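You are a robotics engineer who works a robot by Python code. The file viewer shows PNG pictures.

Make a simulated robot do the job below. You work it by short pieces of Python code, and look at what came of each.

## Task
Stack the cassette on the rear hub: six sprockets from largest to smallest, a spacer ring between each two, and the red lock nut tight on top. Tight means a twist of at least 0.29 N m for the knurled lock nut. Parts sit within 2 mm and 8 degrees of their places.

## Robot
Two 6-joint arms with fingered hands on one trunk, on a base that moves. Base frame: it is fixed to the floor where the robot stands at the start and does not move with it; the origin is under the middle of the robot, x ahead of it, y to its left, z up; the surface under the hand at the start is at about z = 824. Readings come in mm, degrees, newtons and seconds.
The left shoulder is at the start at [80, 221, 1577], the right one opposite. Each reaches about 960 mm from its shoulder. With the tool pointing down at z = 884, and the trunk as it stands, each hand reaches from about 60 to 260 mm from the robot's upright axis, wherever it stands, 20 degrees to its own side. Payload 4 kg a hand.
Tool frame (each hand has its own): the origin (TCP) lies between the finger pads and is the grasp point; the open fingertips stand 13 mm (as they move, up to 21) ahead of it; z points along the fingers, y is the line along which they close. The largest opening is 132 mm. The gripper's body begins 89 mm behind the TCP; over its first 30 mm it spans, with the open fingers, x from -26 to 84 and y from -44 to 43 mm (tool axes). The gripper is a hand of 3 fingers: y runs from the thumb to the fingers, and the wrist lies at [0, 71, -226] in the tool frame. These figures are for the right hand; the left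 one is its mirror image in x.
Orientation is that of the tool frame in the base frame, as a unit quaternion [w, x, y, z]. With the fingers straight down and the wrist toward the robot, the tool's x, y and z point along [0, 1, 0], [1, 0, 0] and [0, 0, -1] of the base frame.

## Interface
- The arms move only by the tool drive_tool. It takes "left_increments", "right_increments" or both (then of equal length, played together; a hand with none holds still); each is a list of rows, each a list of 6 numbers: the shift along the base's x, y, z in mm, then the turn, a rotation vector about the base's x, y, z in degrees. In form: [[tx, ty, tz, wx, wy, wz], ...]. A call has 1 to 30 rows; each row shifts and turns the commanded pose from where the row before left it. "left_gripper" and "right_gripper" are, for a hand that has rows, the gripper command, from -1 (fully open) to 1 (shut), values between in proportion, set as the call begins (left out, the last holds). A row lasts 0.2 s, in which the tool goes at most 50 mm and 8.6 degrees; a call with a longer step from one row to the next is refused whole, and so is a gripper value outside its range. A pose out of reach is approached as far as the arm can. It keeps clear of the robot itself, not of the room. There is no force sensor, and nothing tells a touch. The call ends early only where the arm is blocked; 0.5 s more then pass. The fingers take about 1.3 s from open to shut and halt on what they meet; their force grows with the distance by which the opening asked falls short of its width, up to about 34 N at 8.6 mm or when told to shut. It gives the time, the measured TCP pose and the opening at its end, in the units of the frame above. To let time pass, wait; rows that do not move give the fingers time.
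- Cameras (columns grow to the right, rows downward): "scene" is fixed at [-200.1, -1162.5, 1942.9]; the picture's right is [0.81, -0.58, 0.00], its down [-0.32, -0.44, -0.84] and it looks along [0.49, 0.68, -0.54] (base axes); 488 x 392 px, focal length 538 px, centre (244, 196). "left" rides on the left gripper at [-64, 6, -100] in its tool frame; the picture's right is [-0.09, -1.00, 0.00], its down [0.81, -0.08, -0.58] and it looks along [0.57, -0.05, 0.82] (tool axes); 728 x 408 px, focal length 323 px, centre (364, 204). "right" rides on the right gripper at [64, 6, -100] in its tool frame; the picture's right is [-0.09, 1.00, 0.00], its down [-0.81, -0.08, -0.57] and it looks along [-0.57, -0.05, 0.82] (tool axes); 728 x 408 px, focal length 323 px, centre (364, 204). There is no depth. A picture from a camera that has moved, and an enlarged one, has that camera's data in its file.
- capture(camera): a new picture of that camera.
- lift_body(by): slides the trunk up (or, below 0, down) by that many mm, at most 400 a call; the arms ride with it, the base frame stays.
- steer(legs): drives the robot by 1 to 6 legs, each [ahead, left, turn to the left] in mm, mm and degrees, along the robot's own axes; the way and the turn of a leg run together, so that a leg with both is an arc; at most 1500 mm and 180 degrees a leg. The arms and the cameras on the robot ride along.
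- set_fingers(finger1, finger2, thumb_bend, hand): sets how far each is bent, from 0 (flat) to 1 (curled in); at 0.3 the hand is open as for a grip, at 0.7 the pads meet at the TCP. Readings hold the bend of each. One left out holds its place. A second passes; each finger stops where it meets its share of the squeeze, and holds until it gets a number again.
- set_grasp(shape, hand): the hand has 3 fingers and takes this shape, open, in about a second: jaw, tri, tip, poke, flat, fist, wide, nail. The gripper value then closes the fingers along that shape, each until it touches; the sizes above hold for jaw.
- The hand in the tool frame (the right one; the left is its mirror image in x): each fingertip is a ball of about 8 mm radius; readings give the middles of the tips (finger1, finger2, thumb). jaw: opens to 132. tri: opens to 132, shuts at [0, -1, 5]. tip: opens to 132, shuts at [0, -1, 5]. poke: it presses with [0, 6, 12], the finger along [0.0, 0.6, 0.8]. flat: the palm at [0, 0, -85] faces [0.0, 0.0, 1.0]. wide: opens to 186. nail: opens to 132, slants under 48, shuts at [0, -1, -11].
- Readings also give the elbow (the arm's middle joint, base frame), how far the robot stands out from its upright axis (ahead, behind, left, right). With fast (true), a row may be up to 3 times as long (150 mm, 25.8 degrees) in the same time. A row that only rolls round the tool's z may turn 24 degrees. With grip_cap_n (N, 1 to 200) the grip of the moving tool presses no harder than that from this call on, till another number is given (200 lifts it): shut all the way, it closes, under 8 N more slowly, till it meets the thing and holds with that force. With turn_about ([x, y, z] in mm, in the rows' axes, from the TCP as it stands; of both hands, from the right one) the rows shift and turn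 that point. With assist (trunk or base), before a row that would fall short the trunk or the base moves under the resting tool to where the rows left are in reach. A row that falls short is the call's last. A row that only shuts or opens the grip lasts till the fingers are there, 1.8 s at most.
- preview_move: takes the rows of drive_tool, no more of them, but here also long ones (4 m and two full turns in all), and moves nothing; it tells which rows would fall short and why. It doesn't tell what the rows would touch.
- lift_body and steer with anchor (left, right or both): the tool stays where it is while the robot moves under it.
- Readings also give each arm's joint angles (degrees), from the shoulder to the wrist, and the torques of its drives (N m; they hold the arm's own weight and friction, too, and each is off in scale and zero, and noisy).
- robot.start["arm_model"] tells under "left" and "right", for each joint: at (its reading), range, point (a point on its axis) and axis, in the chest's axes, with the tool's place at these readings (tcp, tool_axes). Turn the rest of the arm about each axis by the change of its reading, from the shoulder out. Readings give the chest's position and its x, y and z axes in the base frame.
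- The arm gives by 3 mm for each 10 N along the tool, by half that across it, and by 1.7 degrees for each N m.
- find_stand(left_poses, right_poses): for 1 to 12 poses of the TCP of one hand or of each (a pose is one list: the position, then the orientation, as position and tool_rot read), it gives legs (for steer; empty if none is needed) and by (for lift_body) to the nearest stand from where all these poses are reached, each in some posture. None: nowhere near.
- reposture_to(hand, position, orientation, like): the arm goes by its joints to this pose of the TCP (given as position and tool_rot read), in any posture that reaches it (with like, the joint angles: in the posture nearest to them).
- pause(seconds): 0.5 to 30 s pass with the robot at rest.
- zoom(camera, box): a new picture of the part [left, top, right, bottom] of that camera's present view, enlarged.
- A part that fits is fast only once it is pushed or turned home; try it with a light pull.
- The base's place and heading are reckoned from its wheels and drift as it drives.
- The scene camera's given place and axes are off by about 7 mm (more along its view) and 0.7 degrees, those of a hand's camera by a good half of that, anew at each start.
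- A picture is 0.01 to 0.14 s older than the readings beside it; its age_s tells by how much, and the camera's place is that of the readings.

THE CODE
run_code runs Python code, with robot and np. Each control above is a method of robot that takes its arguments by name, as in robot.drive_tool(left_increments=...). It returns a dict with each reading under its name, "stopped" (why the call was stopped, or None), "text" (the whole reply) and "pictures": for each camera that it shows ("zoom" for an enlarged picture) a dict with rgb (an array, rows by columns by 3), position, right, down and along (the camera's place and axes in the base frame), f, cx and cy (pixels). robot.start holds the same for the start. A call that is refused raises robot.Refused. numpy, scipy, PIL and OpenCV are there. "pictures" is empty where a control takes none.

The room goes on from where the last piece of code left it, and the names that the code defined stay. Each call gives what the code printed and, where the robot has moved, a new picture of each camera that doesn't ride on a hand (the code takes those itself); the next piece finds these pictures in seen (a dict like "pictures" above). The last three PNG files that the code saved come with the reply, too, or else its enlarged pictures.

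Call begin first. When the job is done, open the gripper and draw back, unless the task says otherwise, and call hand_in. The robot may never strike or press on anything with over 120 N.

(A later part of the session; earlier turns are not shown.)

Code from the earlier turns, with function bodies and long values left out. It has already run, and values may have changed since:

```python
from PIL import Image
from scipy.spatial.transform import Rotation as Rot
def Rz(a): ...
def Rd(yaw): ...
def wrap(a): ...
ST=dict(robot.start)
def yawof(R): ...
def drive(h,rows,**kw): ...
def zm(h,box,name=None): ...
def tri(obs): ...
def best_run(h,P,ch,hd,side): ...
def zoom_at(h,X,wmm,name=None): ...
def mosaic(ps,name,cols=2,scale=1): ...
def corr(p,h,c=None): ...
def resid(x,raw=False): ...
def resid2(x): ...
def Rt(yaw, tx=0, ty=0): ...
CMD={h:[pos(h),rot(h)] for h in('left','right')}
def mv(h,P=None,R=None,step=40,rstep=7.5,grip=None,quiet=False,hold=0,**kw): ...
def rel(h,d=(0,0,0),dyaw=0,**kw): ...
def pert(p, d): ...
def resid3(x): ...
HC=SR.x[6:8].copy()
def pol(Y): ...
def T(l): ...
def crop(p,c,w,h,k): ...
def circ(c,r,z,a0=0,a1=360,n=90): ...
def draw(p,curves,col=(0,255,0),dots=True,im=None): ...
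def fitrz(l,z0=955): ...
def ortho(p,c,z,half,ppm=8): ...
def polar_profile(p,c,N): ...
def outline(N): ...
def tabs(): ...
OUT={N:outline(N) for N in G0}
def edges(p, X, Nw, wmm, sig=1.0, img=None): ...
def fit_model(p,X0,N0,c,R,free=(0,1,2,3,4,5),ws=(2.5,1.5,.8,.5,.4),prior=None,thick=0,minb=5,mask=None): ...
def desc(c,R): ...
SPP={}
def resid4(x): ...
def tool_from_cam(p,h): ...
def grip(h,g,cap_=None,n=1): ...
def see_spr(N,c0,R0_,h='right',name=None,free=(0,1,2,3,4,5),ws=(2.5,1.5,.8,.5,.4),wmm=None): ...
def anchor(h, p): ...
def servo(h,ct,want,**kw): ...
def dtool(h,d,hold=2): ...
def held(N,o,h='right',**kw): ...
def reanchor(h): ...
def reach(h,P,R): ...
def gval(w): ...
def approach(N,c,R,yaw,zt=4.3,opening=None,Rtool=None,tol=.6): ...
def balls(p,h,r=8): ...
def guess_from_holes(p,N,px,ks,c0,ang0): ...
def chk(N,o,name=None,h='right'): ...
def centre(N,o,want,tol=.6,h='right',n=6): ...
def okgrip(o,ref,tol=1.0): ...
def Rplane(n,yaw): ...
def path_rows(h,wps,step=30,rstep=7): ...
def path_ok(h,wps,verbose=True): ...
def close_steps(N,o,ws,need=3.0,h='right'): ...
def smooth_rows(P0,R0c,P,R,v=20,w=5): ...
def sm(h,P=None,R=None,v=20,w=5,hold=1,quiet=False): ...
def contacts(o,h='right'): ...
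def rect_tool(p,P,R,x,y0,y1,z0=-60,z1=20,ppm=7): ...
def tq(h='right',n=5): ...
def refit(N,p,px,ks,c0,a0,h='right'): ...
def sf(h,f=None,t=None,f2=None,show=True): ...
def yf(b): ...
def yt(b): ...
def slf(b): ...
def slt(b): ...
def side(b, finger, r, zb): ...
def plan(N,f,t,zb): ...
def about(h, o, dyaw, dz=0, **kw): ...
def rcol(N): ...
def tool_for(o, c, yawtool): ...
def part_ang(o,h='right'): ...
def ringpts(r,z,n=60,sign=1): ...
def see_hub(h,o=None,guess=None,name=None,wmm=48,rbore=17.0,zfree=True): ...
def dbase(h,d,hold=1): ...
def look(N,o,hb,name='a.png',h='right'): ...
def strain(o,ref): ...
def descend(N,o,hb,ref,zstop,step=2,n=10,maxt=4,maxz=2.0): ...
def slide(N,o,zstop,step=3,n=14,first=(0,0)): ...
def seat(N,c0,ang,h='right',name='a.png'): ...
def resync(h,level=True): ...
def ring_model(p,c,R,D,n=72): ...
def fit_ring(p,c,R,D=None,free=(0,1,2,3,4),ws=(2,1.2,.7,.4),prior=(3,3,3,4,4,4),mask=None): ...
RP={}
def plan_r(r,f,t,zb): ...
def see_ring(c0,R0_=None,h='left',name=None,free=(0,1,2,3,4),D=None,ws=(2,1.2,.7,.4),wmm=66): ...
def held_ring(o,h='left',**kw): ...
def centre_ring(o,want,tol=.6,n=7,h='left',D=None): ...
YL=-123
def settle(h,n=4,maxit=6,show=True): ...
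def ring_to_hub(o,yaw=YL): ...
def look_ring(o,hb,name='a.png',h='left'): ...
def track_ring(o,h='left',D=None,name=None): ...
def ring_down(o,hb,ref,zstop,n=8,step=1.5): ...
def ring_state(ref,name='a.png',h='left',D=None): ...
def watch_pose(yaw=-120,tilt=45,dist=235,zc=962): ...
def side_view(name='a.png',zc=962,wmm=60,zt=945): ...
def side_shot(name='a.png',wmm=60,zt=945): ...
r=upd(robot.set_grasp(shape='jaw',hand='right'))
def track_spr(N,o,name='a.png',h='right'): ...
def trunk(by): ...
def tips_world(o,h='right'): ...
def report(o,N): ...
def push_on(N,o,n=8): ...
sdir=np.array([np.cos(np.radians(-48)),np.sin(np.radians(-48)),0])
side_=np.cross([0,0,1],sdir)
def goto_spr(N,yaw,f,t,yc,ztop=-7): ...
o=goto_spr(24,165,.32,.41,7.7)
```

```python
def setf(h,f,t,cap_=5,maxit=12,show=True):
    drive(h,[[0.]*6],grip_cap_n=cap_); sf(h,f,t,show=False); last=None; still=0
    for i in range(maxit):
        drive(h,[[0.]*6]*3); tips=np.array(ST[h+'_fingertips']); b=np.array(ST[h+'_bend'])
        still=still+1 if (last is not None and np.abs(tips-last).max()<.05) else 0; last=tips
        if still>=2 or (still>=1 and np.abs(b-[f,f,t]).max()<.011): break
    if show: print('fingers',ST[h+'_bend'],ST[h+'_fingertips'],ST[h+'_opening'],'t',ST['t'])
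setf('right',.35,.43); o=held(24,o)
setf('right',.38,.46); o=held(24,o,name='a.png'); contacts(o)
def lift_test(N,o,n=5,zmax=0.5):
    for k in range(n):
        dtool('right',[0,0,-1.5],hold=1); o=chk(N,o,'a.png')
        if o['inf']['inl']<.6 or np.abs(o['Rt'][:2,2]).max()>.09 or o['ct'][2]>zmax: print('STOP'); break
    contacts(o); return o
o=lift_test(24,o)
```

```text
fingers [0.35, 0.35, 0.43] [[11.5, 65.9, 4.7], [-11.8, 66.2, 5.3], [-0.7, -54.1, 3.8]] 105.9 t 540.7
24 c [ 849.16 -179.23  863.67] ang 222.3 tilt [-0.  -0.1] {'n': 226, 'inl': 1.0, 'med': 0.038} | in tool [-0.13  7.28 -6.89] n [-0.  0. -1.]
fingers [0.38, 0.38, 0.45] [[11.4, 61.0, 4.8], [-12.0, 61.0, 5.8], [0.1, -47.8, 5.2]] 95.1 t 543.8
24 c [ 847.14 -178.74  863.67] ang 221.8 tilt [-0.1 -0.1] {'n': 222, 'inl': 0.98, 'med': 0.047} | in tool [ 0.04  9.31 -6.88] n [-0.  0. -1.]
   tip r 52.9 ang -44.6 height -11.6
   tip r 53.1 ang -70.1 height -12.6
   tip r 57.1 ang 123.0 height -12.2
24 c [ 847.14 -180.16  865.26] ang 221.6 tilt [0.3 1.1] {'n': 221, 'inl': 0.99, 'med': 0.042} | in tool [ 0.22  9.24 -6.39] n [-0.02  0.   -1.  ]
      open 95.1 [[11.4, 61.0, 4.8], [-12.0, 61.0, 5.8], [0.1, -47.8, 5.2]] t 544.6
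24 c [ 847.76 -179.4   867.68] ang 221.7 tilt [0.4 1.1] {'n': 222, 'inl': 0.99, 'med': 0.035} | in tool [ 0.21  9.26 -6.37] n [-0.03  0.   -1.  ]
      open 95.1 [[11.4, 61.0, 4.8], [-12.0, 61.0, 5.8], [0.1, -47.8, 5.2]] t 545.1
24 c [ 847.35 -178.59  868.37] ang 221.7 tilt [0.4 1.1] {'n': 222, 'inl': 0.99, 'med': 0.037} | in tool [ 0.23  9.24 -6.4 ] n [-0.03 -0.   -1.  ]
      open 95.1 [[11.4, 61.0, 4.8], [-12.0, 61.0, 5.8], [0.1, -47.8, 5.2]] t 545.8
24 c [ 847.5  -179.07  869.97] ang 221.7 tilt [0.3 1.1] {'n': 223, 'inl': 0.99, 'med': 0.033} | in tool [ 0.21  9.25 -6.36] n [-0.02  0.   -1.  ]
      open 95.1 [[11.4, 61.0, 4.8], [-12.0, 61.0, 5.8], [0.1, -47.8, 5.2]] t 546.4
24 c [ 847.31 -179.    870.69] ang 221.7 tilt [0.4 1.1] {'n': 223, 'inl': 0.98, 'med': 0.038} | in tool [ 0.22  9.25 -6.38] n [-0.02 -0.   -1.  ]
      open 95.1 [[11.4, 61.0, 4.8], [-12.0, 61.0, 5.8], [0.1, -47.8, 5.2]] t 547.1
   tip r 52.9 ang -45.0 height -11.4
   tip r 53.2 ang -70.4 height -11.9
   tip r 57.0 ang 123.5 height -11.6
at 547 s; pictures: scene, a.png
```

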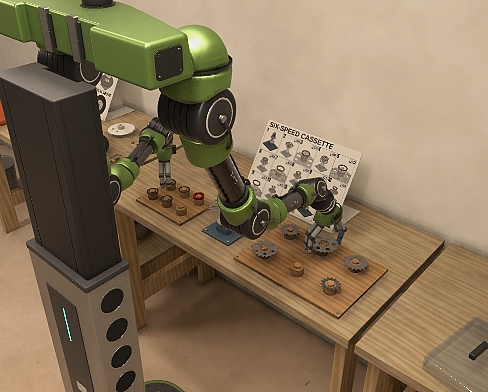

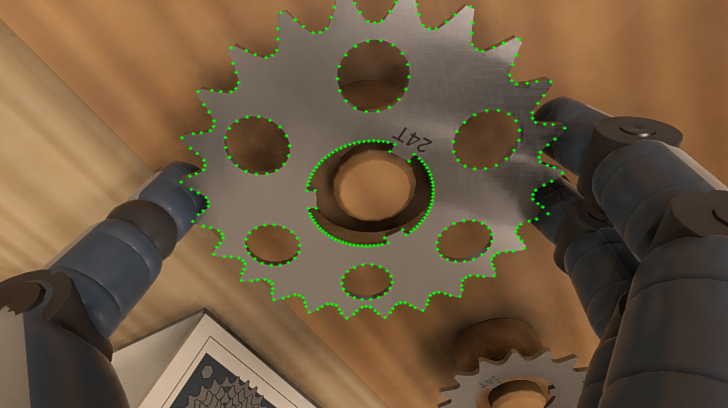

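```python
def spr_to_hub(N,o,zc=1003):
    ref=o; reanchor('right'); y0=yawof(CMD['right'][1]); c=CMD['right'][0]+CMD['right'][1]@o['ct']
    yawp=y0+wrap(192-part_ang(o)); print('place yaw',yawp)
    W0=(CMD['right'][0]+[0,0,25],CMD['right'][1])
    m=(c[:2]+HC)/2; m=m+(c[:2]-m)*.6
    W1=tool_for(o,[*m,zc],y0+(yawp-y0)*.3); W2=tool_for(o,[*HC,zc],yawp); W3=tool_for(o,[*HC,980],yawp)
    assert path_ok('right',[W0,W1,W2,W3,tool_for(o,[*HC,945],yawp)])>2.5
    sm('right',*W0,v=10,quiet=True); o=held(N,o); assert okgrip(o,ref)
    sm('right',*W1,v=22,quiet=True); o=held(N,o); assert okgrip(o,ref)
    sm('right',*W2,v=22); sm('right',*W3,v=10); o=held(N,o); assert okgrip(o,ref,1.3)
    hb=see_hub('right',o,name='a.png'); return o,hb
o,hb=spr_to_hub(24,o)
```

```text
place yaw 135.15228669556612
worst margin 11.7 [ -45.   28.    0.   70.  -41. -103.  -86.]
24 c [ 847.24 -178.71  897.57] ang 221.7 tilt [0.3 1.1] {'n': 222, 'inl': 0.99, 'med': 0.04} | in tool [ 0.28  9.23 -6.38] n [-0.02 -0.   -1.  ]
24 c [ 809.66 -119.34 1005.67] ang 212.7 tilt [-0.1 -0.3] {'n': 219, 'inl': 0.93, 'med': 0.052} | in tool [ 0.61  9.17 -6.26] n [-0.02  0.   -1.  ]
right t 557.4 cmd [667.55 114.97 996.63] yaw 135.2 err [-0.75  2.13  1.07] [-0.03 -0.11 -0.13] open 95.1 q [ -45.   28.    0.   71.  -41. -104.  -86.]
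right t 559.0 cmd [667.55 114.97 973.63] yaw 135.2 err [-0.85 -0.37  0.87] [ 0.22 -0.13 -0.12] open 95.1 q [ -45.   28.    0.   69.  -40. -101.  -84.]
24 c [660.61 121.62 981.43] ang 191.6 tilt [-0.8 -0.8] {'n': 212, 'inl': 0.96, 'med': 0.049} | in tool [ 0.84  9.09 -6.11] n [-0.01 -0.   -1.  ]
hub fixed-z [661.71 123.18   0.  ] free-z [661.67 123.12   0.1 ] {'n': 77, 'inl': 0.97, 'med': 0.047} | part->hub [1.06 1.51] (fixed-z [1.1  1.56]) part top z 981.3 ang 191.6 tilt [-0.8 -0.8]
at 559 s; pictures: scene, a.png
```

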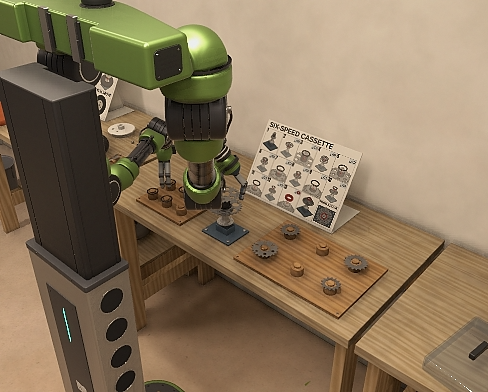

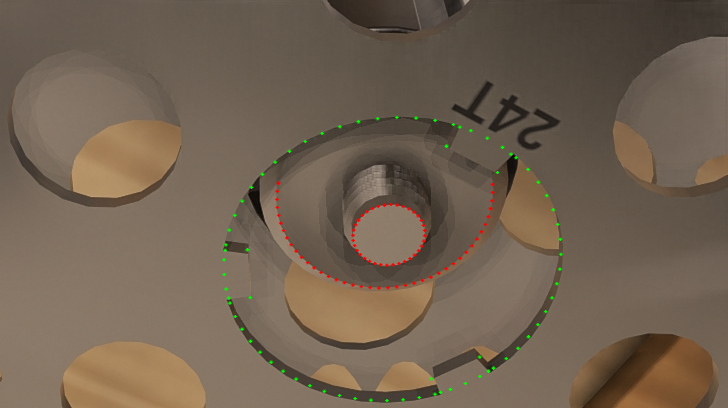

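```python
def level(o,hb,h='right',ang=192):
    # small turn about the part's centre that takes out its measured tilt and turn
    n_=hb['pR'][:,2]; ax=np.cross(n_,[0,0,1.]); da=wrap(ang-np.degrees(np.arctan2(hb['pR'][1,0],hb['pR'][0,0]))) if ang is not None else 0
    Rc=Rz(da)@Rot.from_rotvec(ax).as_matrix(); P,R=CMD[h]; c=P+R@o['ct']; R2=Rc@R
    sm(h,c-R2@o['ct'],R2,w=2,quiet=True)
def align(N,o,hb,ztop,tol=.3,n=6):
    for k in range(n):
        e=hb['e']; dz=ztop-hb['dz']
        if np.linalg.norm(e)<tol and abs(dz)<1.0: break
        dbase('right',[e[0]*.75,e[1]*.75,dz if abs(dz)>.7 else 0],hold=2); o,hb=look(N,o,hb)
    return o,hb
level(o,hb); o,hb=look(24,o,hb)
dbase('right',[hb['e'][0],hb['e'][1],-5],hold=0); dbase('right',[0,0,972-hb['dz']+5],hold=2); o,hb=look(24,o,hb)
o,hb=align(24,o,hb,966.3)
ref=o
```

```text
24 c [660.74 119.69 981.29] ang 192.2 tilt [ 0.2 -0.1] {'n': 212, 'inl': 0.97, 'med': 0.055} | in tool [ 0.84  9.1  -6.13] n [-0.01 -0.   -1.  ]
hub fixed-z [661.32 120.64   0.  ] free-z [661.37 120.69  -0.12] {'n': 77, 'inl': 0.97, 'med': 0.046} | part->hub [0.63 1.01] (fixed-z [0.59 0.95]) part top z 981.4 ang 192.2 tilt [ 0.2 -0.1]
24 c [662.38 121.5  971.85] ang 192.0 tilt [ 0.3 -0.1] {'n': 213, 'inl': 0.96, 'med': 0.046} | in tool [ 0.89  9.1  -6.17] n [-0.01 -0.   -1.  ]
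hub fixed-z [662.44 121.66   0.  ] free-z [662.16 121.31   0.67] {'n': 85, 'inl': 0.87, 'med': 0.048} | part->hub [-0.22 -0.19] (fixed-z [0.07 0.16]) part top z 971.2 ang 192.0 tilt [ 0.3 -0.1]
24 c [659.24 120.36 966.57] ang 192.2 tilt [ 0.3 -0. ] {'n': 218, 'inl': 0.92, 'med': 0.057} | in tool [ 0.87  9.08 -6.15] n [-0.01 -0.   -1.  ]
hub fixed-z [660.99 121.01   0.  ] free-z [660.54 120.46   0.95] {'n': 108, 'inl': 0.94, 'med': 0.047} | part->hub [1.3  0.11] (fixed-z [1.76 0.65]) part top z 965.6 ang 192.2 tilt [ 0.3 -0. ]
24 c [660.33 121.77 966.18] ang 192.1 tilt [ 0.3 -0.3] {'n': 218, 'inl': 0.93, 'med': 0.054} | in tool [ 0.86  9.08 -6.11] n [-0.01 -0.   -1.  ]
hub fixed-z [660.95 122.7    0.  ] free-z [660.59 122.26   0.79] {'n': 108, 'inl': 0.94, 'med': 0.043} | part->hub [0.26 0.49] (fixed-z [0.62 0.92]) part top z 965.4 ang 192.1 tilt [ 0.3 -0.3]
24 c [661.34 121.92 968.22] ang 192.1 tilt [ 0.3 -0.2] {'n': 207, 'inl': 0.96, 'med': 0.046} | in tool [ 0.86  9.07 -6.12] n [-0.01 -0.   -1.  ]
hub fixed-z [660.62 122.62   0.  ] free-z [659.85 121.68   1.67] {'n': 100, 'inl': 0.96, 'med': 0.044} | part->hub [-1.49 -0.23] (fixed-z [-0.72  0.71]) part top z 966.5 ang 192.1 tilt [ 0.3 -0.2]
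24 c [660.06 121.27 968.4 ] ang 192.1 tilt [ 0.2 -0.1] {'n': 219, 'inl': 0.93, 'med': 0.051} | in tool [ 0.9   9.09 -6.15] n [-0.01 -0.   -1.  ]
hub fixed-z [661.3  122.37   0.  ] free-z [660.38 121.25   1.96] {'n': 108, 'inl': 0.95, 'med': 0.044} | part->hub [ 0.32 -0.02] (fixed-z [1.24 1.1 ]) part top z 966.4 ang 192.1 tilt [ 0.2 -0.1]
24 c [660.05 121.27 968.38] ang 192.1 tilt [ 0.2 -0.1] {'n': 218, 'inl': 0.94, 'med': 0.052} | in tool [ 0.89  9.08 -6.13] n [-0.01 -0.   -1.  ]
hub fixed-z [661.27 122.37   0.  ] free-z [660.36 121.27   1.91] {'n': 108, 'inl': 0.97, 'med': 0.043} | part->hub [0.32 0.  ] (fixed-z [1.22 1.1 ]) part top z 966.5 ang 192.1 tilt [ 0.2 -0.1]
24 c [660.38 121.7  968.39] ang 192.2 tilt [ 0.3 -0.1] {'n': 215, 'inl': 0.93, 'med': 0.053} | in tool [ 0.87  9.07 -6.13] n [-0.01 -0.   -1.  ]
hub fixed-z [661.33 122.36   0.  ] free-z [660.38 121.21   2.03] {'n': 108, 'inl': 0.96, 'med': 0.047} | part->hub [-0.   -0.49] (fixed-z [0.95 0.66]) part top z 966.4 ang 192.2 tilt [ 0.3 -0.1]
at 566 s; pictures: scene, a.png
```

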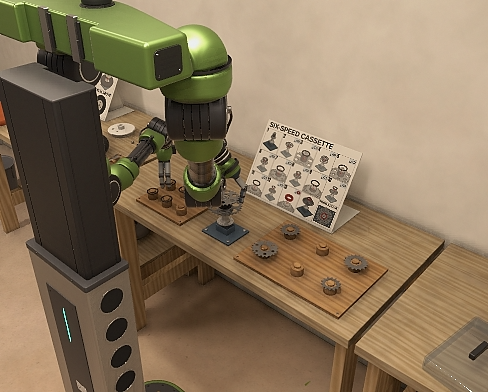

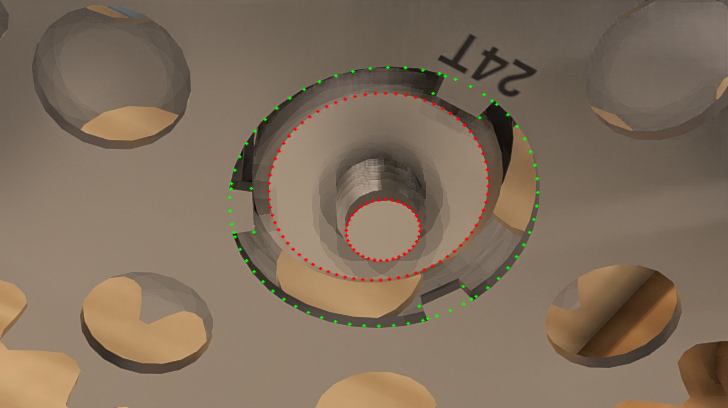

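```python
def descend(N,o,hb,ref,zstop,step=1.5,n=12,maxt=5,maxz=2.0):
    stall=0
    for k in range(n):
        e=hb['e']; dz,dt=strain(o,ref)
        blocked=(dt>1.8 or dz<-.9) and stall<3
        stall=stall+1 if blocked else 0
        down=0 if blocked else -min(step,max(.7,hb['dz']-zstop))
        g=.7 if (hb['dz']>962 or blocked) else .4
        dbase('right',[e[0]*g,e[1]*g,down]); o,hb=look(N,o,hb); s_=strain(o,ref); print('     strain',np.round(s_,2))
        if hb['dz']<zstop+.3 or s_[1]>maxt or abs(s_[0])>maxz or o['inf']['inl']<.55: break
    return o,hb
o,hb=descend(24,o,hb,ref,952.5,n=12)
```

```text
24 c [661.64 121.89 966.12] ang 192.1 tilt [ 0.2 -0.2] {'n': 217, 'inl': 0.94, 'med': 0.055} | in tool [ 0.89  9.07 -6.12] n [-0.01 -0.   -1.  ]
hub fixed-z [662.18 122.1    0.  ] free-z [661.91 121.77   0.6 ] {'n': 108, 'inl': 0.96, 'med': 0.046} | part->hub [ 0.27 -0.12] (fixed-z [0.54 0.21]) part top z 965.5 ang 192.1 tilt [ 0.2 -0.2]
     strain [0.01 0.06]
24 c [661.72 122.02 966.17] ang 191.9 tilt [1.5 0.9] {'n': 214, 'inl': 0.95, 'med': 0.057} | in tool [ 1.14  9.12 -6.24] n [-0.04 -0.   -1.  ]
hub fixed-z [662.12 123.08   0.  ] free-z [661.36 122.14   1.6 ] {'n': 108, 'inl': 0.96, 'med': 0.042} | part->hub [-0.35  0.13] (fixed-z [0.4  1.07]) part top z 964.6 ang 191.9 tilt [1.5 0.9]
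     strain [-0.11  1.6 ]
24 c [660.08 119.84 965.59] ang 191.7 tilt [5.3 4.1] {'n': 212, 'inl': 0.95, 'med': 0.051} | in tool [ 1.08  9.13 -6.7 ] n [-0.12 -0.01 -0.99]
hub fixed-z [660.9  121.62   0.  ] free-z [659.8  120.24   2.31] {'n': 107, 'inl': 0.94, 'med': 0.049} | part->hub [-0.28  0.39] (fixed-z [0.82 1.77]) part top z 963.3 ang 191.7 tilt [5.3 4.1]
     strain [-0.57  6.5 ]
at 567 s; pictures: scene, a.png
```

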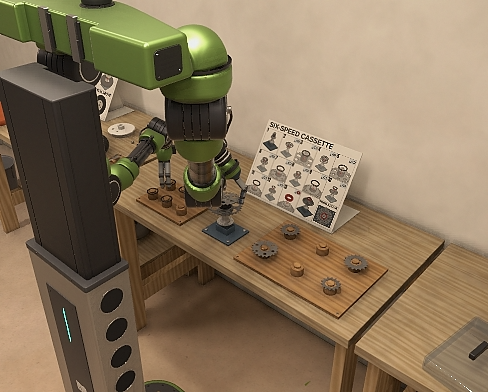

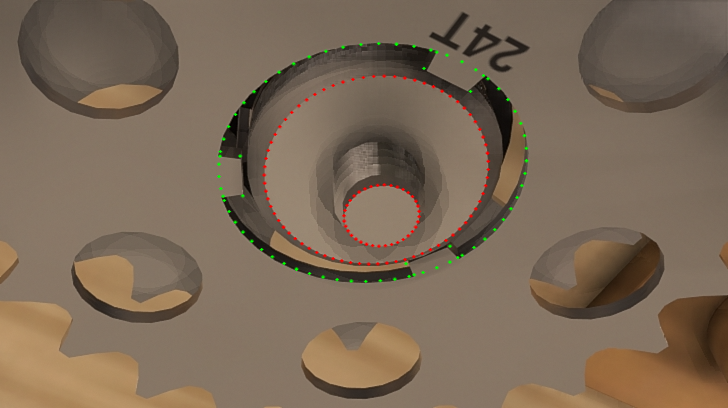

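```python
def look(N,o,hb,name='a.png',h='right'):
    o=held(N,o,h=h); hb=see_hub(h,o,guess=hb['c2']*[1,1,0],name=name); hb['e']=hb['e']+.5*CMD[h][1][:2,0]; return o,hb
def unstick(N,o,hb,ref,n=5,amt=.6):
    for k in range(n):
        dn=(CMD['right'][1]@(o['Rt'][:,2]-ref['Rt'][:,2]))[:2]
        if np.degrees(np.linalg.norm(dn))<1.8: break
        d=-dn/np.linalg.norm(dn)*amt+hb['e']*.3
        dbase('right',[d[0],d[1],0]); o,hb=look(N,o,hb); print('     strain',np.round(strain(o,ref),2))
    return o,hb
hb['e']=hb['e']+.5*CMD['right'][1][:2,0]
o,hb=unstick(24,o,hb,ref,n=2)
```

```text
24 c [659.97 119.85 965.31] ang 191.7 tilt [5.7 4.5] {'n': 213, 'inl': 0.94, 'med': 0.048} | in tool [ 1.05  9.15 -6.74] n [-0.13 -0.01 -0.99]
hub fixed-z [660.91 121.68   0.  ] free-z [659.8  120.3    2.35] {'n': 108, 'inl': 0.95, 'med': 0.05} | part->hub [-0.17  0.45] (fixed-z [0.94 1.82]) part top z 963.0 ang 191.7 tilt [5.7 4.5]
     strain [-0.62  7.12]
24 c [659.72 119.51 963.45] ang 191.8 tilt [0.8 0.1] {'n': 216, 'inl': 0.94, 'med': 0.042} | in tool [ 1.25  9.02 -6.14] n [-0.02 -0.   -1.  ]
hub fixed-z [660.91 121.87   0.  ] free-z [659.89 120.6    2.09] {'n': 107, 'inl': 0.97, 'med': 0.047} | part->hub [0.17 1.09] (fixed-z [1.19 2.36]) part top z 961.4 ang 191.8 tilt [0.8 0.1]
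     strain [-0.01  0.55]
at 568 s; pictures: scene, a.png
```

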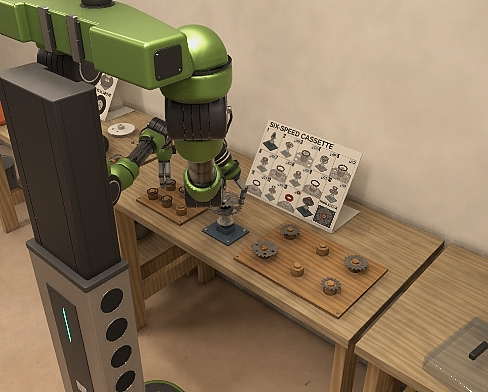

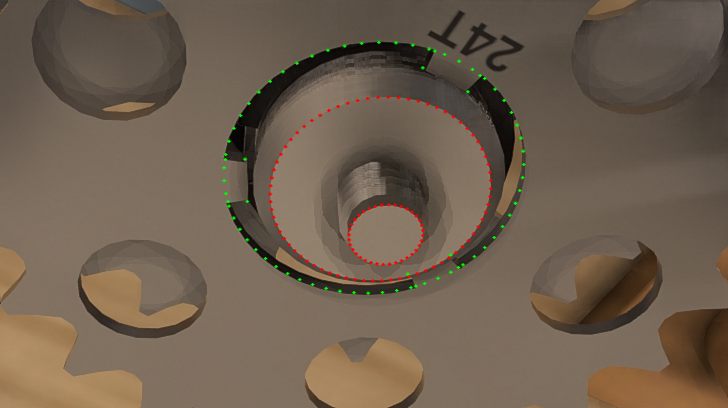

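```python
def descend2(N,o,hb,ref,zstop,step=1.3,n=14):
    tries=0
    for k in range(n):
        dn=(CMD['right'][1]@(o['Rt'][:,2]-ref['Rt'][:,2]))[:2]; dz,dt=strain(o,ref)
        if dt>2.2:
            d=np.r_[-dn/np.linalg.norm(dn)*.55+hb['e']*.2,0]; tries+=1
        elif dz<-.9:
            d=np.r_[hb['e']*.6,0]; tries+=1
        else:
            g=.7 if hb['dz']>962 else .35
            d=np.r_[hb['e']*g,-min(step,max(.7,hb['dz']-zstop))]; tries=0
        dbase('right',d); o,hb=look(N,o,hb); s_=strain(o,ref); print('     strain',np.round(s_,2))
        if (hb['dz']<zstop+.3 and s_[1]<3) or s_[1]>9 or abs(s_[0])>2.5 or o['inf']['inl']<.55 or tries>4: break
    return o,hb
o,hb=descend2(24,o,hb,ref,952.5,n=12)
```

```text
24 c [662.35 119.78 962.79] ang 191.7 tilt [0.9 0.6] {'n': 214, 'inl': 0.96, 'med': 0.042} | in tool [ 1.27  9.02 -6.19] n [-0.03 -0.   -1.  ]
hub fixed-z [660.38 121.89   0.  ] free-z [660.42 121.92   0.08] {'n': 76, 'inl': 0.57, 'med': 0.173} | part->hub [-1.93  2.14] (fixed-z [-1.97  2.11]) part top z 962.7 ang 191.7 tilt [0.9 0.6]
     strain [-0.06  0.99]
24 c [658.34 122.52 960.89] ang 191.8 tilt [-0.1 -0.1] {'n': 217, 'inl': 0.95, 'med': 0.038} | in tool [ 1.09  8.58 -6.39] n [-0.01  0.   -1.  ]
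hub fixed-z [660.78 124.17   0.  ] free-z [660.07 123.33   1.33] {'n': 107, 'inl': 1.0, 'med': 0.033} | part->hub [1.73 0.81] (fixed-z [2.44 1.65]) part top z 959.6 ang 191.8 tilt [-0.1 -0.1]
     strain [-0.26  0.28]
24 c [657.64 120.85 957.76] ang 188.6 tilt [-2.8  4. ] {'n': 146, 'inl': 0.38, 'med': 0.266} | in tool [ 1.77  8.22 -5.81] n [-0.02  0.09 -1.  ]
hub fixed-z [660.23 121.51   0.  ] free-z [659.95 121.18   0.57] {'n': 107, 'inl': 0.96, 'med': 0.049} | part->hub [2.31 0.33] (fixed-z [2.59 0.66]) part top z 957.2 ang 188.6 tilt [-2.8  4. ]
     strain [0.31 5.25]
at 570 s; pictures: scene, a.png
```

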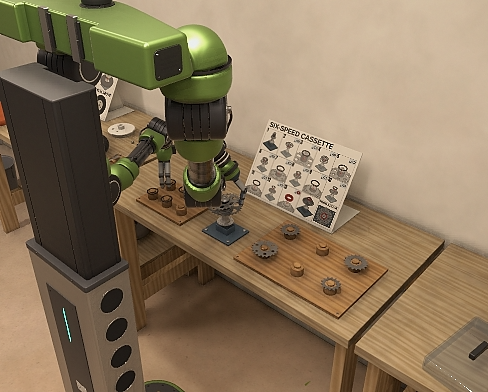

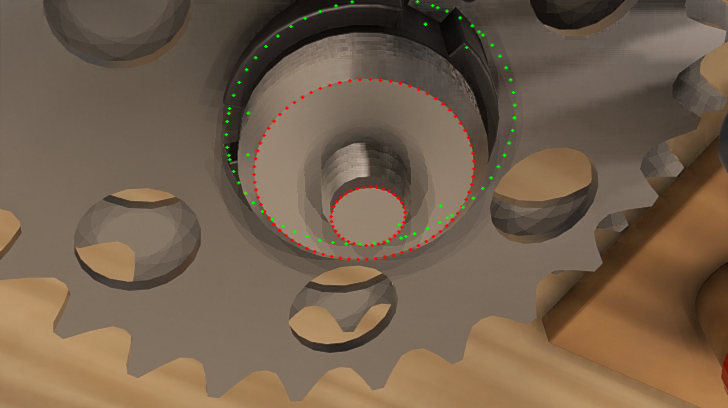

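```python
p=corr(zoom_at('right',np.r_[HC,955],125,'a.png'),'right'); print(ST['right_fingertips'],ST['right_opening'])
z=zm('scene',[195,175,260,240],'b.png')
best=None
for tx in (-12,-6,0,6,12):
  for ty in (-12,-6,0,6,12):
    c,R,inf=fit_model(p,*OUT[24][:2],[*HC,956],Rot.from_rotvec(np.radians([tx,ty,0])).as_matrix()@Rz(191),ws=(3,1.5,.6),thick=2)
    if best is None or inf['inl']*inf['n']>best[2]['inl']*best[2]['n']: best=(c,R,inf)
    if inf['inl']>.88: break
  if best[2]['inl']>.88: break
c,R,inf=best; Pt,Rt_=tool_from_cam(p,'right'); o=dict(p=p,c=c,R=R,ct=Rt_.T@(c-Pt),Rt=Rt_.T@R,inf=inf); print(desc(c,R),inf,o['ct'],o['Rt'][:,2]); contacts(o)
Image.fromarray(draw(p,[c+OUT[24][0]@R.T])).save('a.png')
```

```text
[[11.4, 61.0, 4.8], [-12.0, 61.8, 5.5], [0.2, -49.9, 2.9]] 96.7
c [659.1  121.02 954.81] ang 189.4 tilt [-6.3  1.8] {'n': 164, 'inl': 0.4, 'med': 0.328} [ 0.65  7.28 -2.86] [ 0.05  0.11 -0.99]
   tip r 55.3 ang -42.3 height -1.4
   tip r 56.5 ang -66.3 height -3.1
   tip r 56.2 ang 126.3 height -11.8
at 570 s; pictures: b.png, a.png
```

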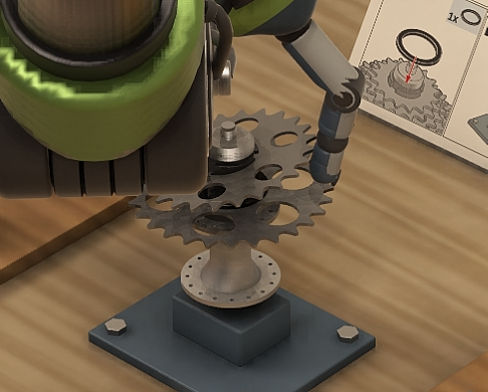

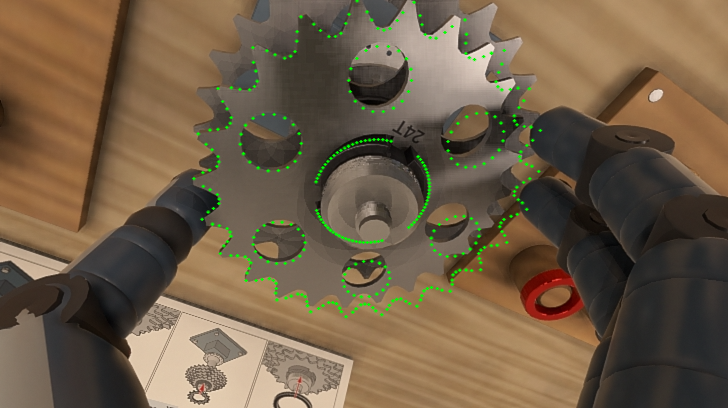

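```python
o=refit(24,p,[(379,75),(268,140),(279,241),(366,268),(447,220),(466,127)],[0,1,2,3,4,5],[660,121,953],191); contacts(o)
Image.fromarray(draw(p,[o['c']+OUT[24][0]@o['R'].T]+[o['c']+t@o['R'].T for t in tabs()])).save('a.png')
hb=see_hub('right',o,name='b.png')
```

```text
cost 7.477795638118524
c [659.23 120.67 950.9 ] ang 189.6 tilt [-9.6  8.1] {'n': 217, 'inl': 0.95, 'med': 0.045} tool [664.75 116.41 951.91] in tool [0.83 6.91 1.05] [ 0.01  0.22 -0.97]
   tip r 54.6 ang -42.2 height 8.6
   tip r 56.0 ang -66.6 height 7.9
   tip r 54.9 ang 127.2 height -14.6
hub fixed-z [660.24 121.51   0.  ] free-z [659.94 121.17   0.6 ] {'n': 107, 'inl': 0.95, 'med': 0.056} | part->hub [0.71 0.5 ] (fixed-z [1.01 0.85]) part top z 950.3 ang 189.6 tilt [-9.6  8.1]
at 570 s; pictures: a.png, b.png
```

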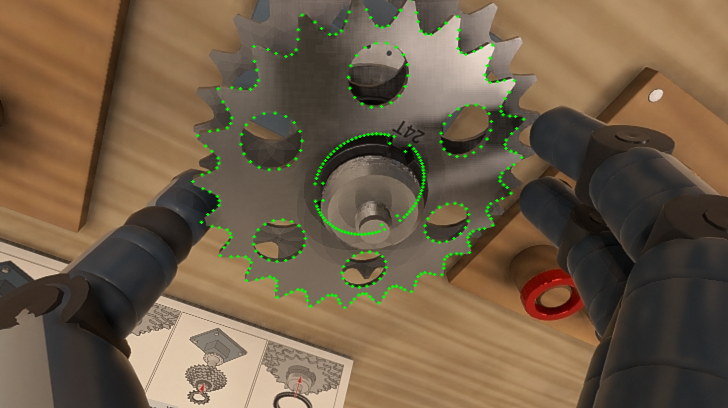

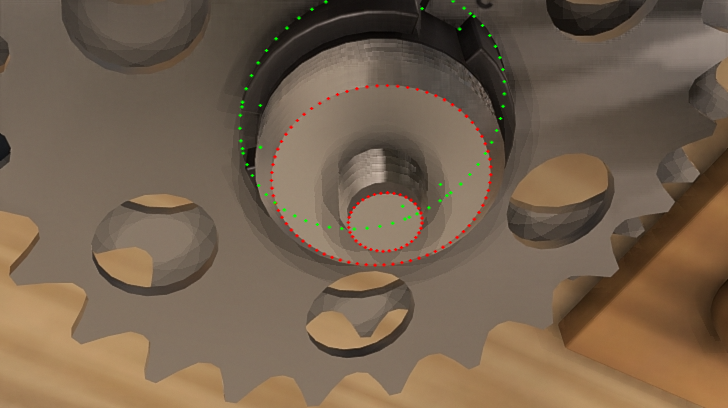

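```python
def spr_on_hub(N,o,zs,name='a.png',h='right'):
    p=corr(zoom_at(h,np.r_[HC,o['c'][2]],N*4.1+24),h); best=None
    cands=[(o['c'],o['R'])]+[(np.r_[HC,z],Rz(191)) for z in zs]
    for c0,R0_ in cands:
        c,R,inf=fit_model(p,*OUT[N][:2],c0,R0_,ws=(3,1.5,.8,.5),thick=2)
        if best is None or inf['inl']*inf['n']>best[2]['inl']*best[2]['n']: best=(c,R,inf)
        if inf['inl']>.88: break
    c,R,inf=best; Pt,Rt_=tool_from_cam(p,h); print(N,desc(c,R),inf,'tool z %.1f'%Pt[2])
    Image.fromarray(draw(p,[c+OUT[N][0]@R.T])).save(name)
    return dict(p=p,c=c,R=R,ct=Rt_.T@(c-Pt),Rt=Rt_.T@R,inf=inf)
dbase('right',[0,0,-3.5]); o=spr_on_hub(24,o,[948,944,940,934])
dbase('right',[0,0,-3.5]); o=spr_on_hub(24,o,[948,944,940,934])
for f,t in ((.35,.44),(.33,.41)):
    setf('right',f,t); o=spr_on_hub(24,o,[934,938,942])
```

```text
24 c [661.12 121.71 951.95] ang 189.6 tilt [-9.6  8. ] {'n': 215, 'inl': 0.92, 'med': 0.052} tool z 949.3
24 c [660.15 120.59 947.45] ang 189.5 tilt [-8.9  7.3] {'n': 214, 'inl': 0.93, 'med': 0.05} tool z 944.5
fingers [0.35, 0.35, 0.45] [[11.7, 65.3, 5.4], [-11.9, 65.6, 5.1], [0.1, -52.5, 4.2]] 103.1 t 576.0
24 c [659.99 120.55 935.04] ang 188.9 tilt [-0.1 -0.1] {'n': 213, 'inl': 0.88, 'med': 0.065} tool z 944.5
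fingers [0.35, 0.35, 0.41] [[11.7, 65.3, 5.4], [-11.9, 65.6, 5.1], [0.3, -56.8, 4.3]] 108.0 t 579.4
24 c [660.   120.55 935.02] ang 188.9 tilt [-0.1 -0.1] {'n': 209, 'inl': 0.9, 'med': 0.055} tool z 944.5
at 579 s; pictures: scene, a.png
```

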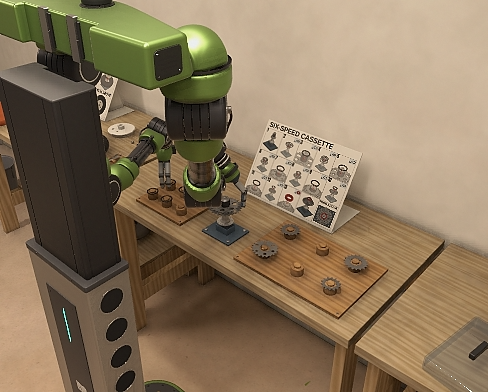

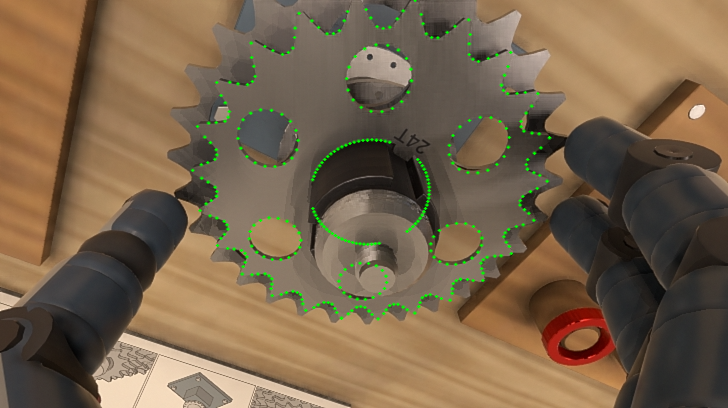

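```python
reanchor('right'); rel('right',[0,0,65],step=15,quiet=True); mv('right',[770,-190,1000],Rd(150))
def pick_ring(k,f=.55,t=.61,yc=6.3):
    h='left'; setf(h,.49,.555,cap_=200); reanchor(h); Rg=Rd(YL); P1=RP[k]-Rg@[0,yc,35]
    wps=[(np.r_[P1[:2],max(930,min(CMD[h][0][2],1000))],Rg),(P1,Rg)]
    assert path_ok(h,wps+[(P1-[0,0,45],Rg)])>2.5
    for P_,R_ in wps: mv(h,P_,R_,hold=2,quiet=True)
    o=see_ring(RP[k],free=(0,1,2))
    dtool(h,o['ct']-[0,yc,18]); o=see_ring(o['c'],free=(0,1,2))
    o=centre_ring(o,[0,yc,-8]); assert np.abs(o['ct']-[0,yc,-8]).max()<1.2
    setf(h,f,t); o=held_ring(o)
    for i in range(6):
        dtool(h,[0,0,-2],hold=1); o=held_ring(o,name='a.png')
        if o['inf']['inl']<.6 or np.abs(o['Rt'][:2,2]).max()>.15 or o['ct'][2]>2: print('STOP'); break
    return o
o=pick_ring(2)
```

```text
right t 584.1 cmd [ 770. -190. 1000.] yaw 150.0 err [1.9 1.7 0.4] [ 0.21 -0.14 -0.16] open 108.0 q [  -8.    8.    0.  101.  -30.  -82. -132.]
fingers [0.49, 0.49, 0.55] [[-12.6, 41.6, 4.5], [12.8, 42.3, 5.1], [-0.3, -33.8, 4.7]] 61.6 t 586.7
worst margin 19.5 [  20.   -1.    0.  102.  -18.  -66. -153.]
ring c [573.14 378.05 864.09] tilt [0. 0.] {'n': 144, 'inl': 1.0, 'med': 0.026} | in tool [ 1.86  6.59 34.83] n [-0. -0. -1.] open 61.6
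ring c [571.83 379.16 864.29] tilt [0. 0.] {'n': 144, 'inl': 1.0, 'med': 0.025} | in tool [-1.96  6.05 16.75] n [-0. -0. -1.] open 61.6
ring c [570.6  378.61 865.44] tilt [0. 0.] {'n': 144, 'inl': 0.97, 'med': 0.03} | in tool [ 0.84  6.23 -7.97] n [-0.   -0.01 -1.  ] open 61.6
ring c [570.65 378.59 865.44] tilt [0. 0.] {'n': 144, 'inl': 0.98, 'med': 0.029} | in tool [ 0.75  6.42 -7.55] n [-0.   -0.01 -1.  ] open 61.6
ring c [571.66 378.07 864.17] tilt [0. 0.] {'n': 144, 'inl': 0.98, 'med': 0.026} | in tool [-0.9   5.99 -8.63] n [-0. -0. -1.] open 61.6
ring c [572.56 379.51 864.85] tilt [0. 0.] {'n': 144, 'inl': 0.99, 'med': 0.031} | in tool [-0.31  6.86 -7.44] n [-0.   -0.01 -1.  ] open 61.6
fingers [0.55, 0.55, 0.61] [[-11.9, 32.5, 5.7], [12.0, 32.9, 6.0], [-0.1, -24.4, 4.5]] 43.3 t 595.4
ring c [572.56 379.47 864.8 ] tilt [-0.1 -0. ] {'n': 142, 'inl': 0.96, 'med': 0.031} | in tool [-0.3   6.9  -7.38] n [-0. -0. -1.] open 43.3
ring c [570.99 378.39 863.76] tilt [ 0.  -0.1] {'n': 143, 'inl': 0.98, 'med': 0.032} | in tool [-0.68  7.64 -6.44] n [-0. -0. -1.] open 43.3
ring c [571.87 378.16 864.88] tilt [0.4 0.4] {'n': 141, 'inl': 0.96, 'med': 0.038} | in tool [-0.61  6.71 -4.46] n [-0.   -0.01 -1.  ] open 43.3
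ring c [572.17 379.11 867.15] tilt [0.1 0.4] {'n': 141, 'inl': 0.92, 'med': 0.044} | in tool [-0.66  6.68 -4.5 ] n [-0.01 -0.01 -1.  ] open 43.3
ring c [571.03 379.75 870.35] tilt [0.1 0.4] {'n': 140, 'inl': 0.94, 'med': 0.043} | in tool [-0.67  6.69 -4.52] n [-0.   -0.01 -1.  ] open 43.3
ring c [572.26 379.56 872.02] tilt [0.2 0.3] {'n': 142, 'inl': 0.95, 'med': 0.04} | in tool [-0.7   6.68 -4.57] n [-0.   -0.01 -1.  ] open 43.3
ring c [570.35 379.53 873.53] tilt [0.1 0.4] {'n': 142, 'inl': 0.94, 'med': 0.045} | in tool [-0.7   6.68 -4.55] n [-0.01 -0.01 -1.  ] open 43.3
at 599 s; pictures: scene, a.png
```

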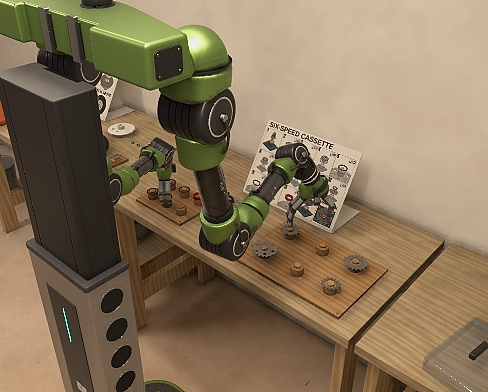

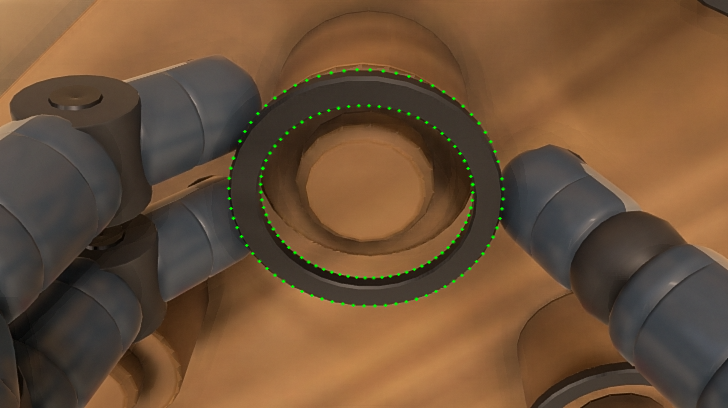

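```python
_see_hub=see_hub
def see_hub(h,o=None,guess=None,**kw):
    best=None; g0_=np.r_[HC,0]+([1.2,.3,0] if h=='left' else [0,0,0])
    for g in ([guess] if guess is not None else [])+[g0_,g0_+[1.5,1.5,0],g0_+[-1.5,-1.5,0],g0_+[1.5,-1.5,0],g0_+[-1.5,1.5,0]]:
        r=_see_hub(h,o,guess=g,**kw)
        if best is None or r['inf']['inl']>best['inf']['inl']: best=r
        if r['inf']['inl']>.82: break
    return best
def ring_align(ref,hb,ztop,tol=.45,n=6):
    for k in range(n):
        e=hb['e']; dz=ztop-hb['dz']
        if np.linalg.norm(e)<tol and abs(dz)<1.2: break
        dbase('left',[e[0]*.75,e[1]*.75,np.clip(dz,-8,8) if abs(dz)>.8 else 0],hold=2); hb=see_hub('left',ref,name='a.png',rbore=17.8,wmm=56)
    return hb
o=ring_to_hub(o); ref=o
hb=see_hub('left',ref,rbore=17.8,wmm=56)
hb=ring_align(ref,hb,966,tol=1,n=3); hb=ring_align(ref,hb,959.5,n=7); fr,c0,p=ring_state(ref,'b.png')
```

```text
worst margin 18.8 [  18.    0.    0.  109.  -18.  -73. -153.]
ring c [577.62 369.83 998.4 ] tilt [-0.1 -0.1] {'n': 144, 'inl': 0.93, 'med': 0.032} | in tool [-0.65  6.68 -4.55] n [ 0.   -0.01 -1.  ] open 43.3
left t 607.9 cmd [664.97 126.5  995.53] yaw -123.0 err [ 1.73 -0.2   0.87] [ 0.13 -0.21  0.23] open 43.3 q [ -21.    6.    0.  103.  -37.  -90. -120.]
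left t 609.5 cmd [664.97 126.5  975.53] yaw -123.0 err [ 2.43 -2.2  -0.23] [ 0.13 -0.21  0.23] open 43.3 q [ -21.    6.    0.  100.  -37.  -87. -118.]
ring c [662.46 120.3  979.33] tilt [ 0.2 -0.4] {'n': 139, 'inl': 0.96, 'med': 0.032} | in tool [-0.65  6.67 -4.62] n [ 0.   -0.01 -1.  ] open 43.3
hub fixed-z [661.99 120.95   0.  ] free-z [661.55 121.22   0.81] {'n': 80, 'inl': 0.97, 'med': 0.04} | part->hub [-0.92  0.92] (fixed-z [-0.47  0.65]) part top z 978.5 ang 0.1 tilt [ 0.2 -0.4]
hub fixed-z [663.02 120.69   0.  ] free-z [662.01 121.35   1.77] {'n': 107, 'inl': 0.96, 'med': 0.052} | part->hub [-0.75  0.04] (fixed-z [ 0.26 -0.62]) part top z 970.0 ang 0.0 tilt [ 0.1 -0.3]
hub fixed-z [663.69 120.24   0.  ] free-z [662.38 121.07   2.11] {'n': 108, 'inl': 0.94, 'med': 0.046} | part->hub [-0.17  0.14] (fixed-z [ 1.14 -0.69]) part top z 966.1 ang 359.9 tilt [ 0.2 -0.3]
hub fixed-z [662.86 120.43   0.  ] free-z [661.12 121.51   2.6 ] {'n': 107, 'inl': 0.99, 'med': 0.048} | part->hub [0.42 0.41] (fixed-z [ 2.16 -0.67]) part top z 960.0 ang 359.9 tilt [ 0.3 -0.3]
hub fixed-z [663.84 119.85   0.  ] free-z [661.85 121.14   2.97] {'n': 107, 'inl': 1.0, 'med': 0.047} | part->hub [ 0.45 -0.37] (fixed-z [ 2.43 -1.66]) part top z 960.0 ang 360.0 tilt [ 0.3 -0.3]
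hub fixed-z [663.85 119.9    0.  ] free-z [661.92 121.16   2.9 ] {'n': 107, 'inl': 1.0, 'med': 0.047} | part->hub [ 0.4  -0.34] (fixed-z [ 2.34 -1.6 ]) part top z 960.1 ang 360.0 tilt [ 0.3 -0.3]
hub fixed-z [663.8 119.8   0. ] free-z [661.83 121.11   3.01] {'n': 107, 'inl': 1.0, 'med': 0.049} | part->hub [ 0.32 -0.29] (fixed-z [ 2.29 -1.59]) part top z 960.0 ang 360.0 tilt [ 0.3 -0.3]
as carried: centre [661.5 121.4 963. ] match 0.62 of 141
at 614 s; pictures: scene, a.png, b.png
```

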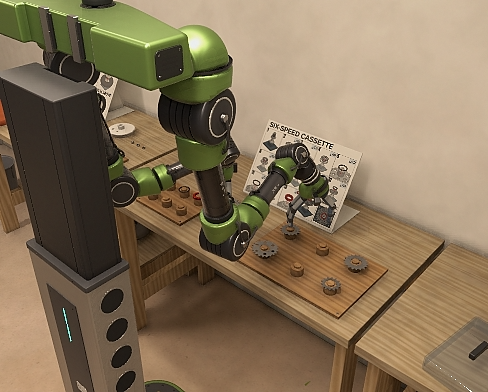

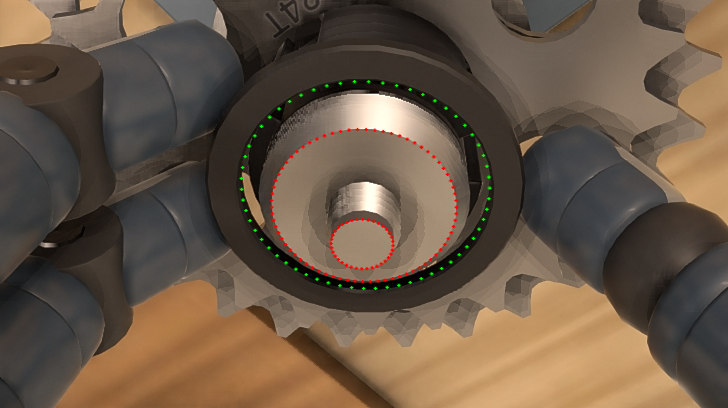

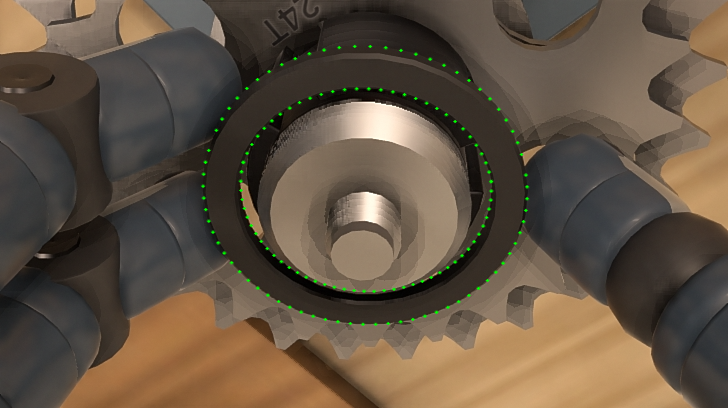

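```python
import inspect
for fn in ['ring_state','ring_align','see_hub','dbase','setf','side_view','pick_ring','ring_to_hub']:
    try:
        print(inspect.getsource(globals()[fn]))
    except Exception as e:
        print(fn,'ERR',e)
print(ST.keys() if isinstance(ST,dict) else ST)
r=ring_state(ref,'rs')
print(r)
```

```text
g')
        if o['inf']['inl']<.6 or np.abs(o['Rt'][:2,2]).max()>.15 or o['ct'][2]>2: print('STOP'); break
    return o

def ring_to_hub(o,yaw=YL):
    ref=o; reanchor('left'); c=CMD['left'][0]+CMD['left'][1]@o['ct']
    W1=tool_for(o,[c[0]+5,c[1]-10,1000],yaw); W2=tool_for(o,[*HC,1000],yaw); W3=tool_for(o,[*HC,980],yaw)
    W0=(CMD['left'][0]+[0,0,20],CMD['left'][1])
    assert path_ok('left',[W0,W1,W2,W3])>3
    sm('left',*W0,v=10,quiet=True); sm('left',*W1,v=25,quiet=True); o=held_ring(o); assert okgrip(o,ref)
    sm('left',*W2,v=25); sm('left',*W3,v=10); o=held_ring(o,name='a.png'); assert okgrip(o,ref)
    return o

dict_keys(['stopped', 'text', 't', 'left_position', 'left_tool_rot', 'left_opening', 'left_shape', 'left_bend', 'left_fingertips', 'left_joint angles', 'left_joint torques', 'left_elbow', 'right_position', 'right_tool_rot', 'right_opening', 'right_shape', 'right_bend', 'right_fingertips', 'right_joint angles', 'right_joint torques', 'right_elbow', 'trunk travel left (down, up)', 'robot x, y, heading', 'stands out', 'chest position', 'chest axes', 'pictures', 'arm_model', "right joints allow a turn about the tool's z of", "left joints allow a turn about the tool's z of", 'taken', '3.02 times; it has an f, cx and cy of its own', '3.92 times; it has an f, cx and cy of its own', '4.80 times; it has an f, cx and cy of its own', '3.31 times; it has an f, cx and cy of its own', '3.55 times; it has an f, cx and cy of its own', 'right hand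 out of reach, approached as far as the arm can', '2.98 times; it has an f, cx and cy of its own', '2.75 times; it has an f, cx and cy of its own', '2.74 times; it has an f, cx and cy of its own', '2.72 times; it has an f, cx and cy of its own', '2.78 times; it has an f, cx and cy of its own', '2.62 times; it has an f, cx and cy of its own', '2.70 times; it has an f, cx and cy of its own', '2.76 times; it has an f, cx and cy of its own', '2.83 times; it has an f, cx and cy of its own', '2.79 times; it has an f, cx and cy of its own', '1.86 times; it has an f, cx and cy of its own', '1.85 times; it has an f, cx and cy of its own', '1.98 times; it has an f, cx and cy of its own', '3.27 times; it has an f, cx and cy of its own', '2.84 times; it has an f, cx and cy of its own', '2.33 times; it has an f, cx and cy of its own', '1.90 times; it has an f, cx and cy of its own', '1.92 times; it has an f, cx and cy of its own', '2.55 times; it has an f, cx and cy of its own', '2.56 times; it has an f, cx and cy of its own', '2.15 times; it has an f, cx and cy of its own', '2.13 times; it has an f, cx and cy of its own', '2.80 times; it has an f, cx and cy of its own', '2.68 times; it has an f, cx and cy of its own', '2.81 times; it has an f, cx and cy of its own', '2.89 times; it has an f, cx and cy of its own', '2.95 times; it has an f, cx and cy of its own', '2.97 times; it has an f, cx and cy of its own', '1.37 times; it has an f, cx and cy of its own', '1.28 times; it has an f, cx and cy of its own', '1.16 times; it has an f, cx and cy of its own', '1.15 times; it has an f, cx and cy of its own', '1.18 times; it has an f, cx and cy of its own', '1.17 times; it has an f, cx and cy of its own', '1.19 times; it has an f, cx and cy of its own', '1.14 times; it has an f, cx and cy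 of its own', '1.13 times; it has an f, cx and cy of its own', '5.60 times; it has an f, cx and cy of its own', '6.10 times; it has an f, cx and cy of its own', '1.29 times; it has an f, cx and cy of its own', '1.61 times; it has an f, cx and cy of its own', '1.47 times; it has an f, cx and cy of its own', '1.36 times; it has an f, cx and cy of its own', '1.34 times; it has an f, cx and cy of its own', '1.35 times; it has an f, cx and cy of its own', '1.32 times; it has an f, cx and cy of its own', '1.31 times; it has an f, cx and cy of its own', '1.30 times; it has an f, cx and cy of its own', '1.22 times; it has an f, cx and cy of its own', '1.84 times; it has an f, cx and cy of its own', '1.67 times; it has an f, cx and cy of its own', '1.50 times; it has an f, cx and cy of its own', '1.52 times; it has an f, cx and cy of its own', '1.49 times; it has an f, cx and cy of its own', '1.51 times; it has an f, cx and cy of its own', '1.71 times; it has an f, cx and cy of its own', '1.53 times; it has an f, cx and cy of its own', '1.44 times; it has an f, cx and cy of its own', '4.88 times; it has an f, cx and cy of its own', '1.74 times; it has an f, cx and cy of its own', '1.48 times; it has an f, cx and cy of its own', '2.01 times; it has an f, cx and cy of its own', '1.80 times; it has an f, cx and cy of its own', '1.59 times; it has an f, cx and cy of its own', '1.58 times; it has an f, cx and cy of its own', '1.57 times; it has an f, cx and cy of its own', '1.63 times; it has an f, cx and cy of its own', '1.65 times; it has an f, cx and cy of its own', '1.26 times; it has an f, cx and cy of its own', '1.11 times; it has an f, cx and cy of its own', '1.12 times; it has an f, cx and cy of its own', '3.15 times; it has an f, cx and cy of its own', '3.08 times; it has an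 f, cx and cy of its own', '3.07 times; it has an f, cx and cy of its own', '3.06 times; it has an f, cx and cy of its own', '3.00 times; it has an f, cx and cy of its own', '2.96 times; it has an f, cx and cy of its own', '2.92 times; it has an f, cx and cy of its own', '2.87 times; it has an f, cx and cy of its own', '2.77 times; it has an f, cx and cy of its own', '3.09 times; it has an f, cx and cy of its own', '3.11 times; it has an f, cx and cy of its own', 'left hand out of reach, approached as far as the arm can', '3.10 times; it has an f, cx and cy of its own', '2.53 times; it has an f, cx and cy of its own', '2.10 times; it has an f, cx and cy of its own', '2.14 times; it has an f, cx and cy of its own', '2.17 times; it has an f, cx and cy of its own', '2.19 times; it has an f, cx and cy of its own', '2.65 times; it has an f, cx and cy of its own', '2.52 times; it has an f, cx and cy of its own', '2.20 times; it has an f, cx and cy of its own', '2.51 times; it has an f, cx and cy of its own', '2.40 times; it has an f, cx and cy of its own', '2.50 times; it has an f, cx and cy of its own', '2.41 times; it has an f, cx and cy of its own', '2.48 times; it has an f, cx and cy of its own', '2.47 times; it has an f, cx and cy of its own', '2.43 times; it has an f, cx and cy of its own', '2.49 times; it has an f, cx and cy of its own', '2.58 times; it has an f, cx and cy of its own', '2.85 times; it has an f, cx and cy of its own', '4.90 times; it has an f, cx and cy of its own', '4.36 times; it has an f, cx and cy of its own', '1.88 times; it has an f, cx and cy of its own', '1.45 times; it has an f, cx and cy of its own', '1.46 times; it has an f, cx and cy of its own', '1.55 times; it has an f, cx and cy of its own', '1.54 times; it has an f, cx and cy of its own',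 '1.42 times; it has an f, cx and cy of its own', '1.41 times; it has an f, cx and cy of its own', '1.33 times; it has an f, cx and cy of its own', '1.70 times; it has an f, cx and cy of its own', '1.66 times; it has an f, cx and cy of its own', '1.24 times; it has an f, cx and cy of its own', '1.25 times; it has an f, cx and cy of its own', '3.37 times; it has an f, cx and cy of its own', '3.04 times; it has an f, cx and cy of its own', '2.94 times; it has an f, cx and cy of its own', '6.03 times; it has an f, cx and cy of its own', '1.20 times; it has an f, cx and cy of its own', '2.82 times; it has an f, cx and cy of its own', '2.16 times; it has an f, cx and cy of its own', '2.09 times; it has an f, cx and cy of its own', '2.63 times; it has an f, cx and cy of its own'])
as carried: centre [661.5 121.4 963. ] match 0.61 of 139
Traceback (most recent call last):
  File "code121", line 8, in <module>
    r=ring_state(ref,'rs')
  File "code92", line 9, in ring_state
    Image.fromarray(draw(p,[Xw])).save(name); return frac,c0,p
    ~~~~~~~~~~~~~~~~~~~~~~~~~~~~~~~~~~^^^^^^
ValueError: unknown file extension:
at 614 s; pictures: 1712_zoom.png
```

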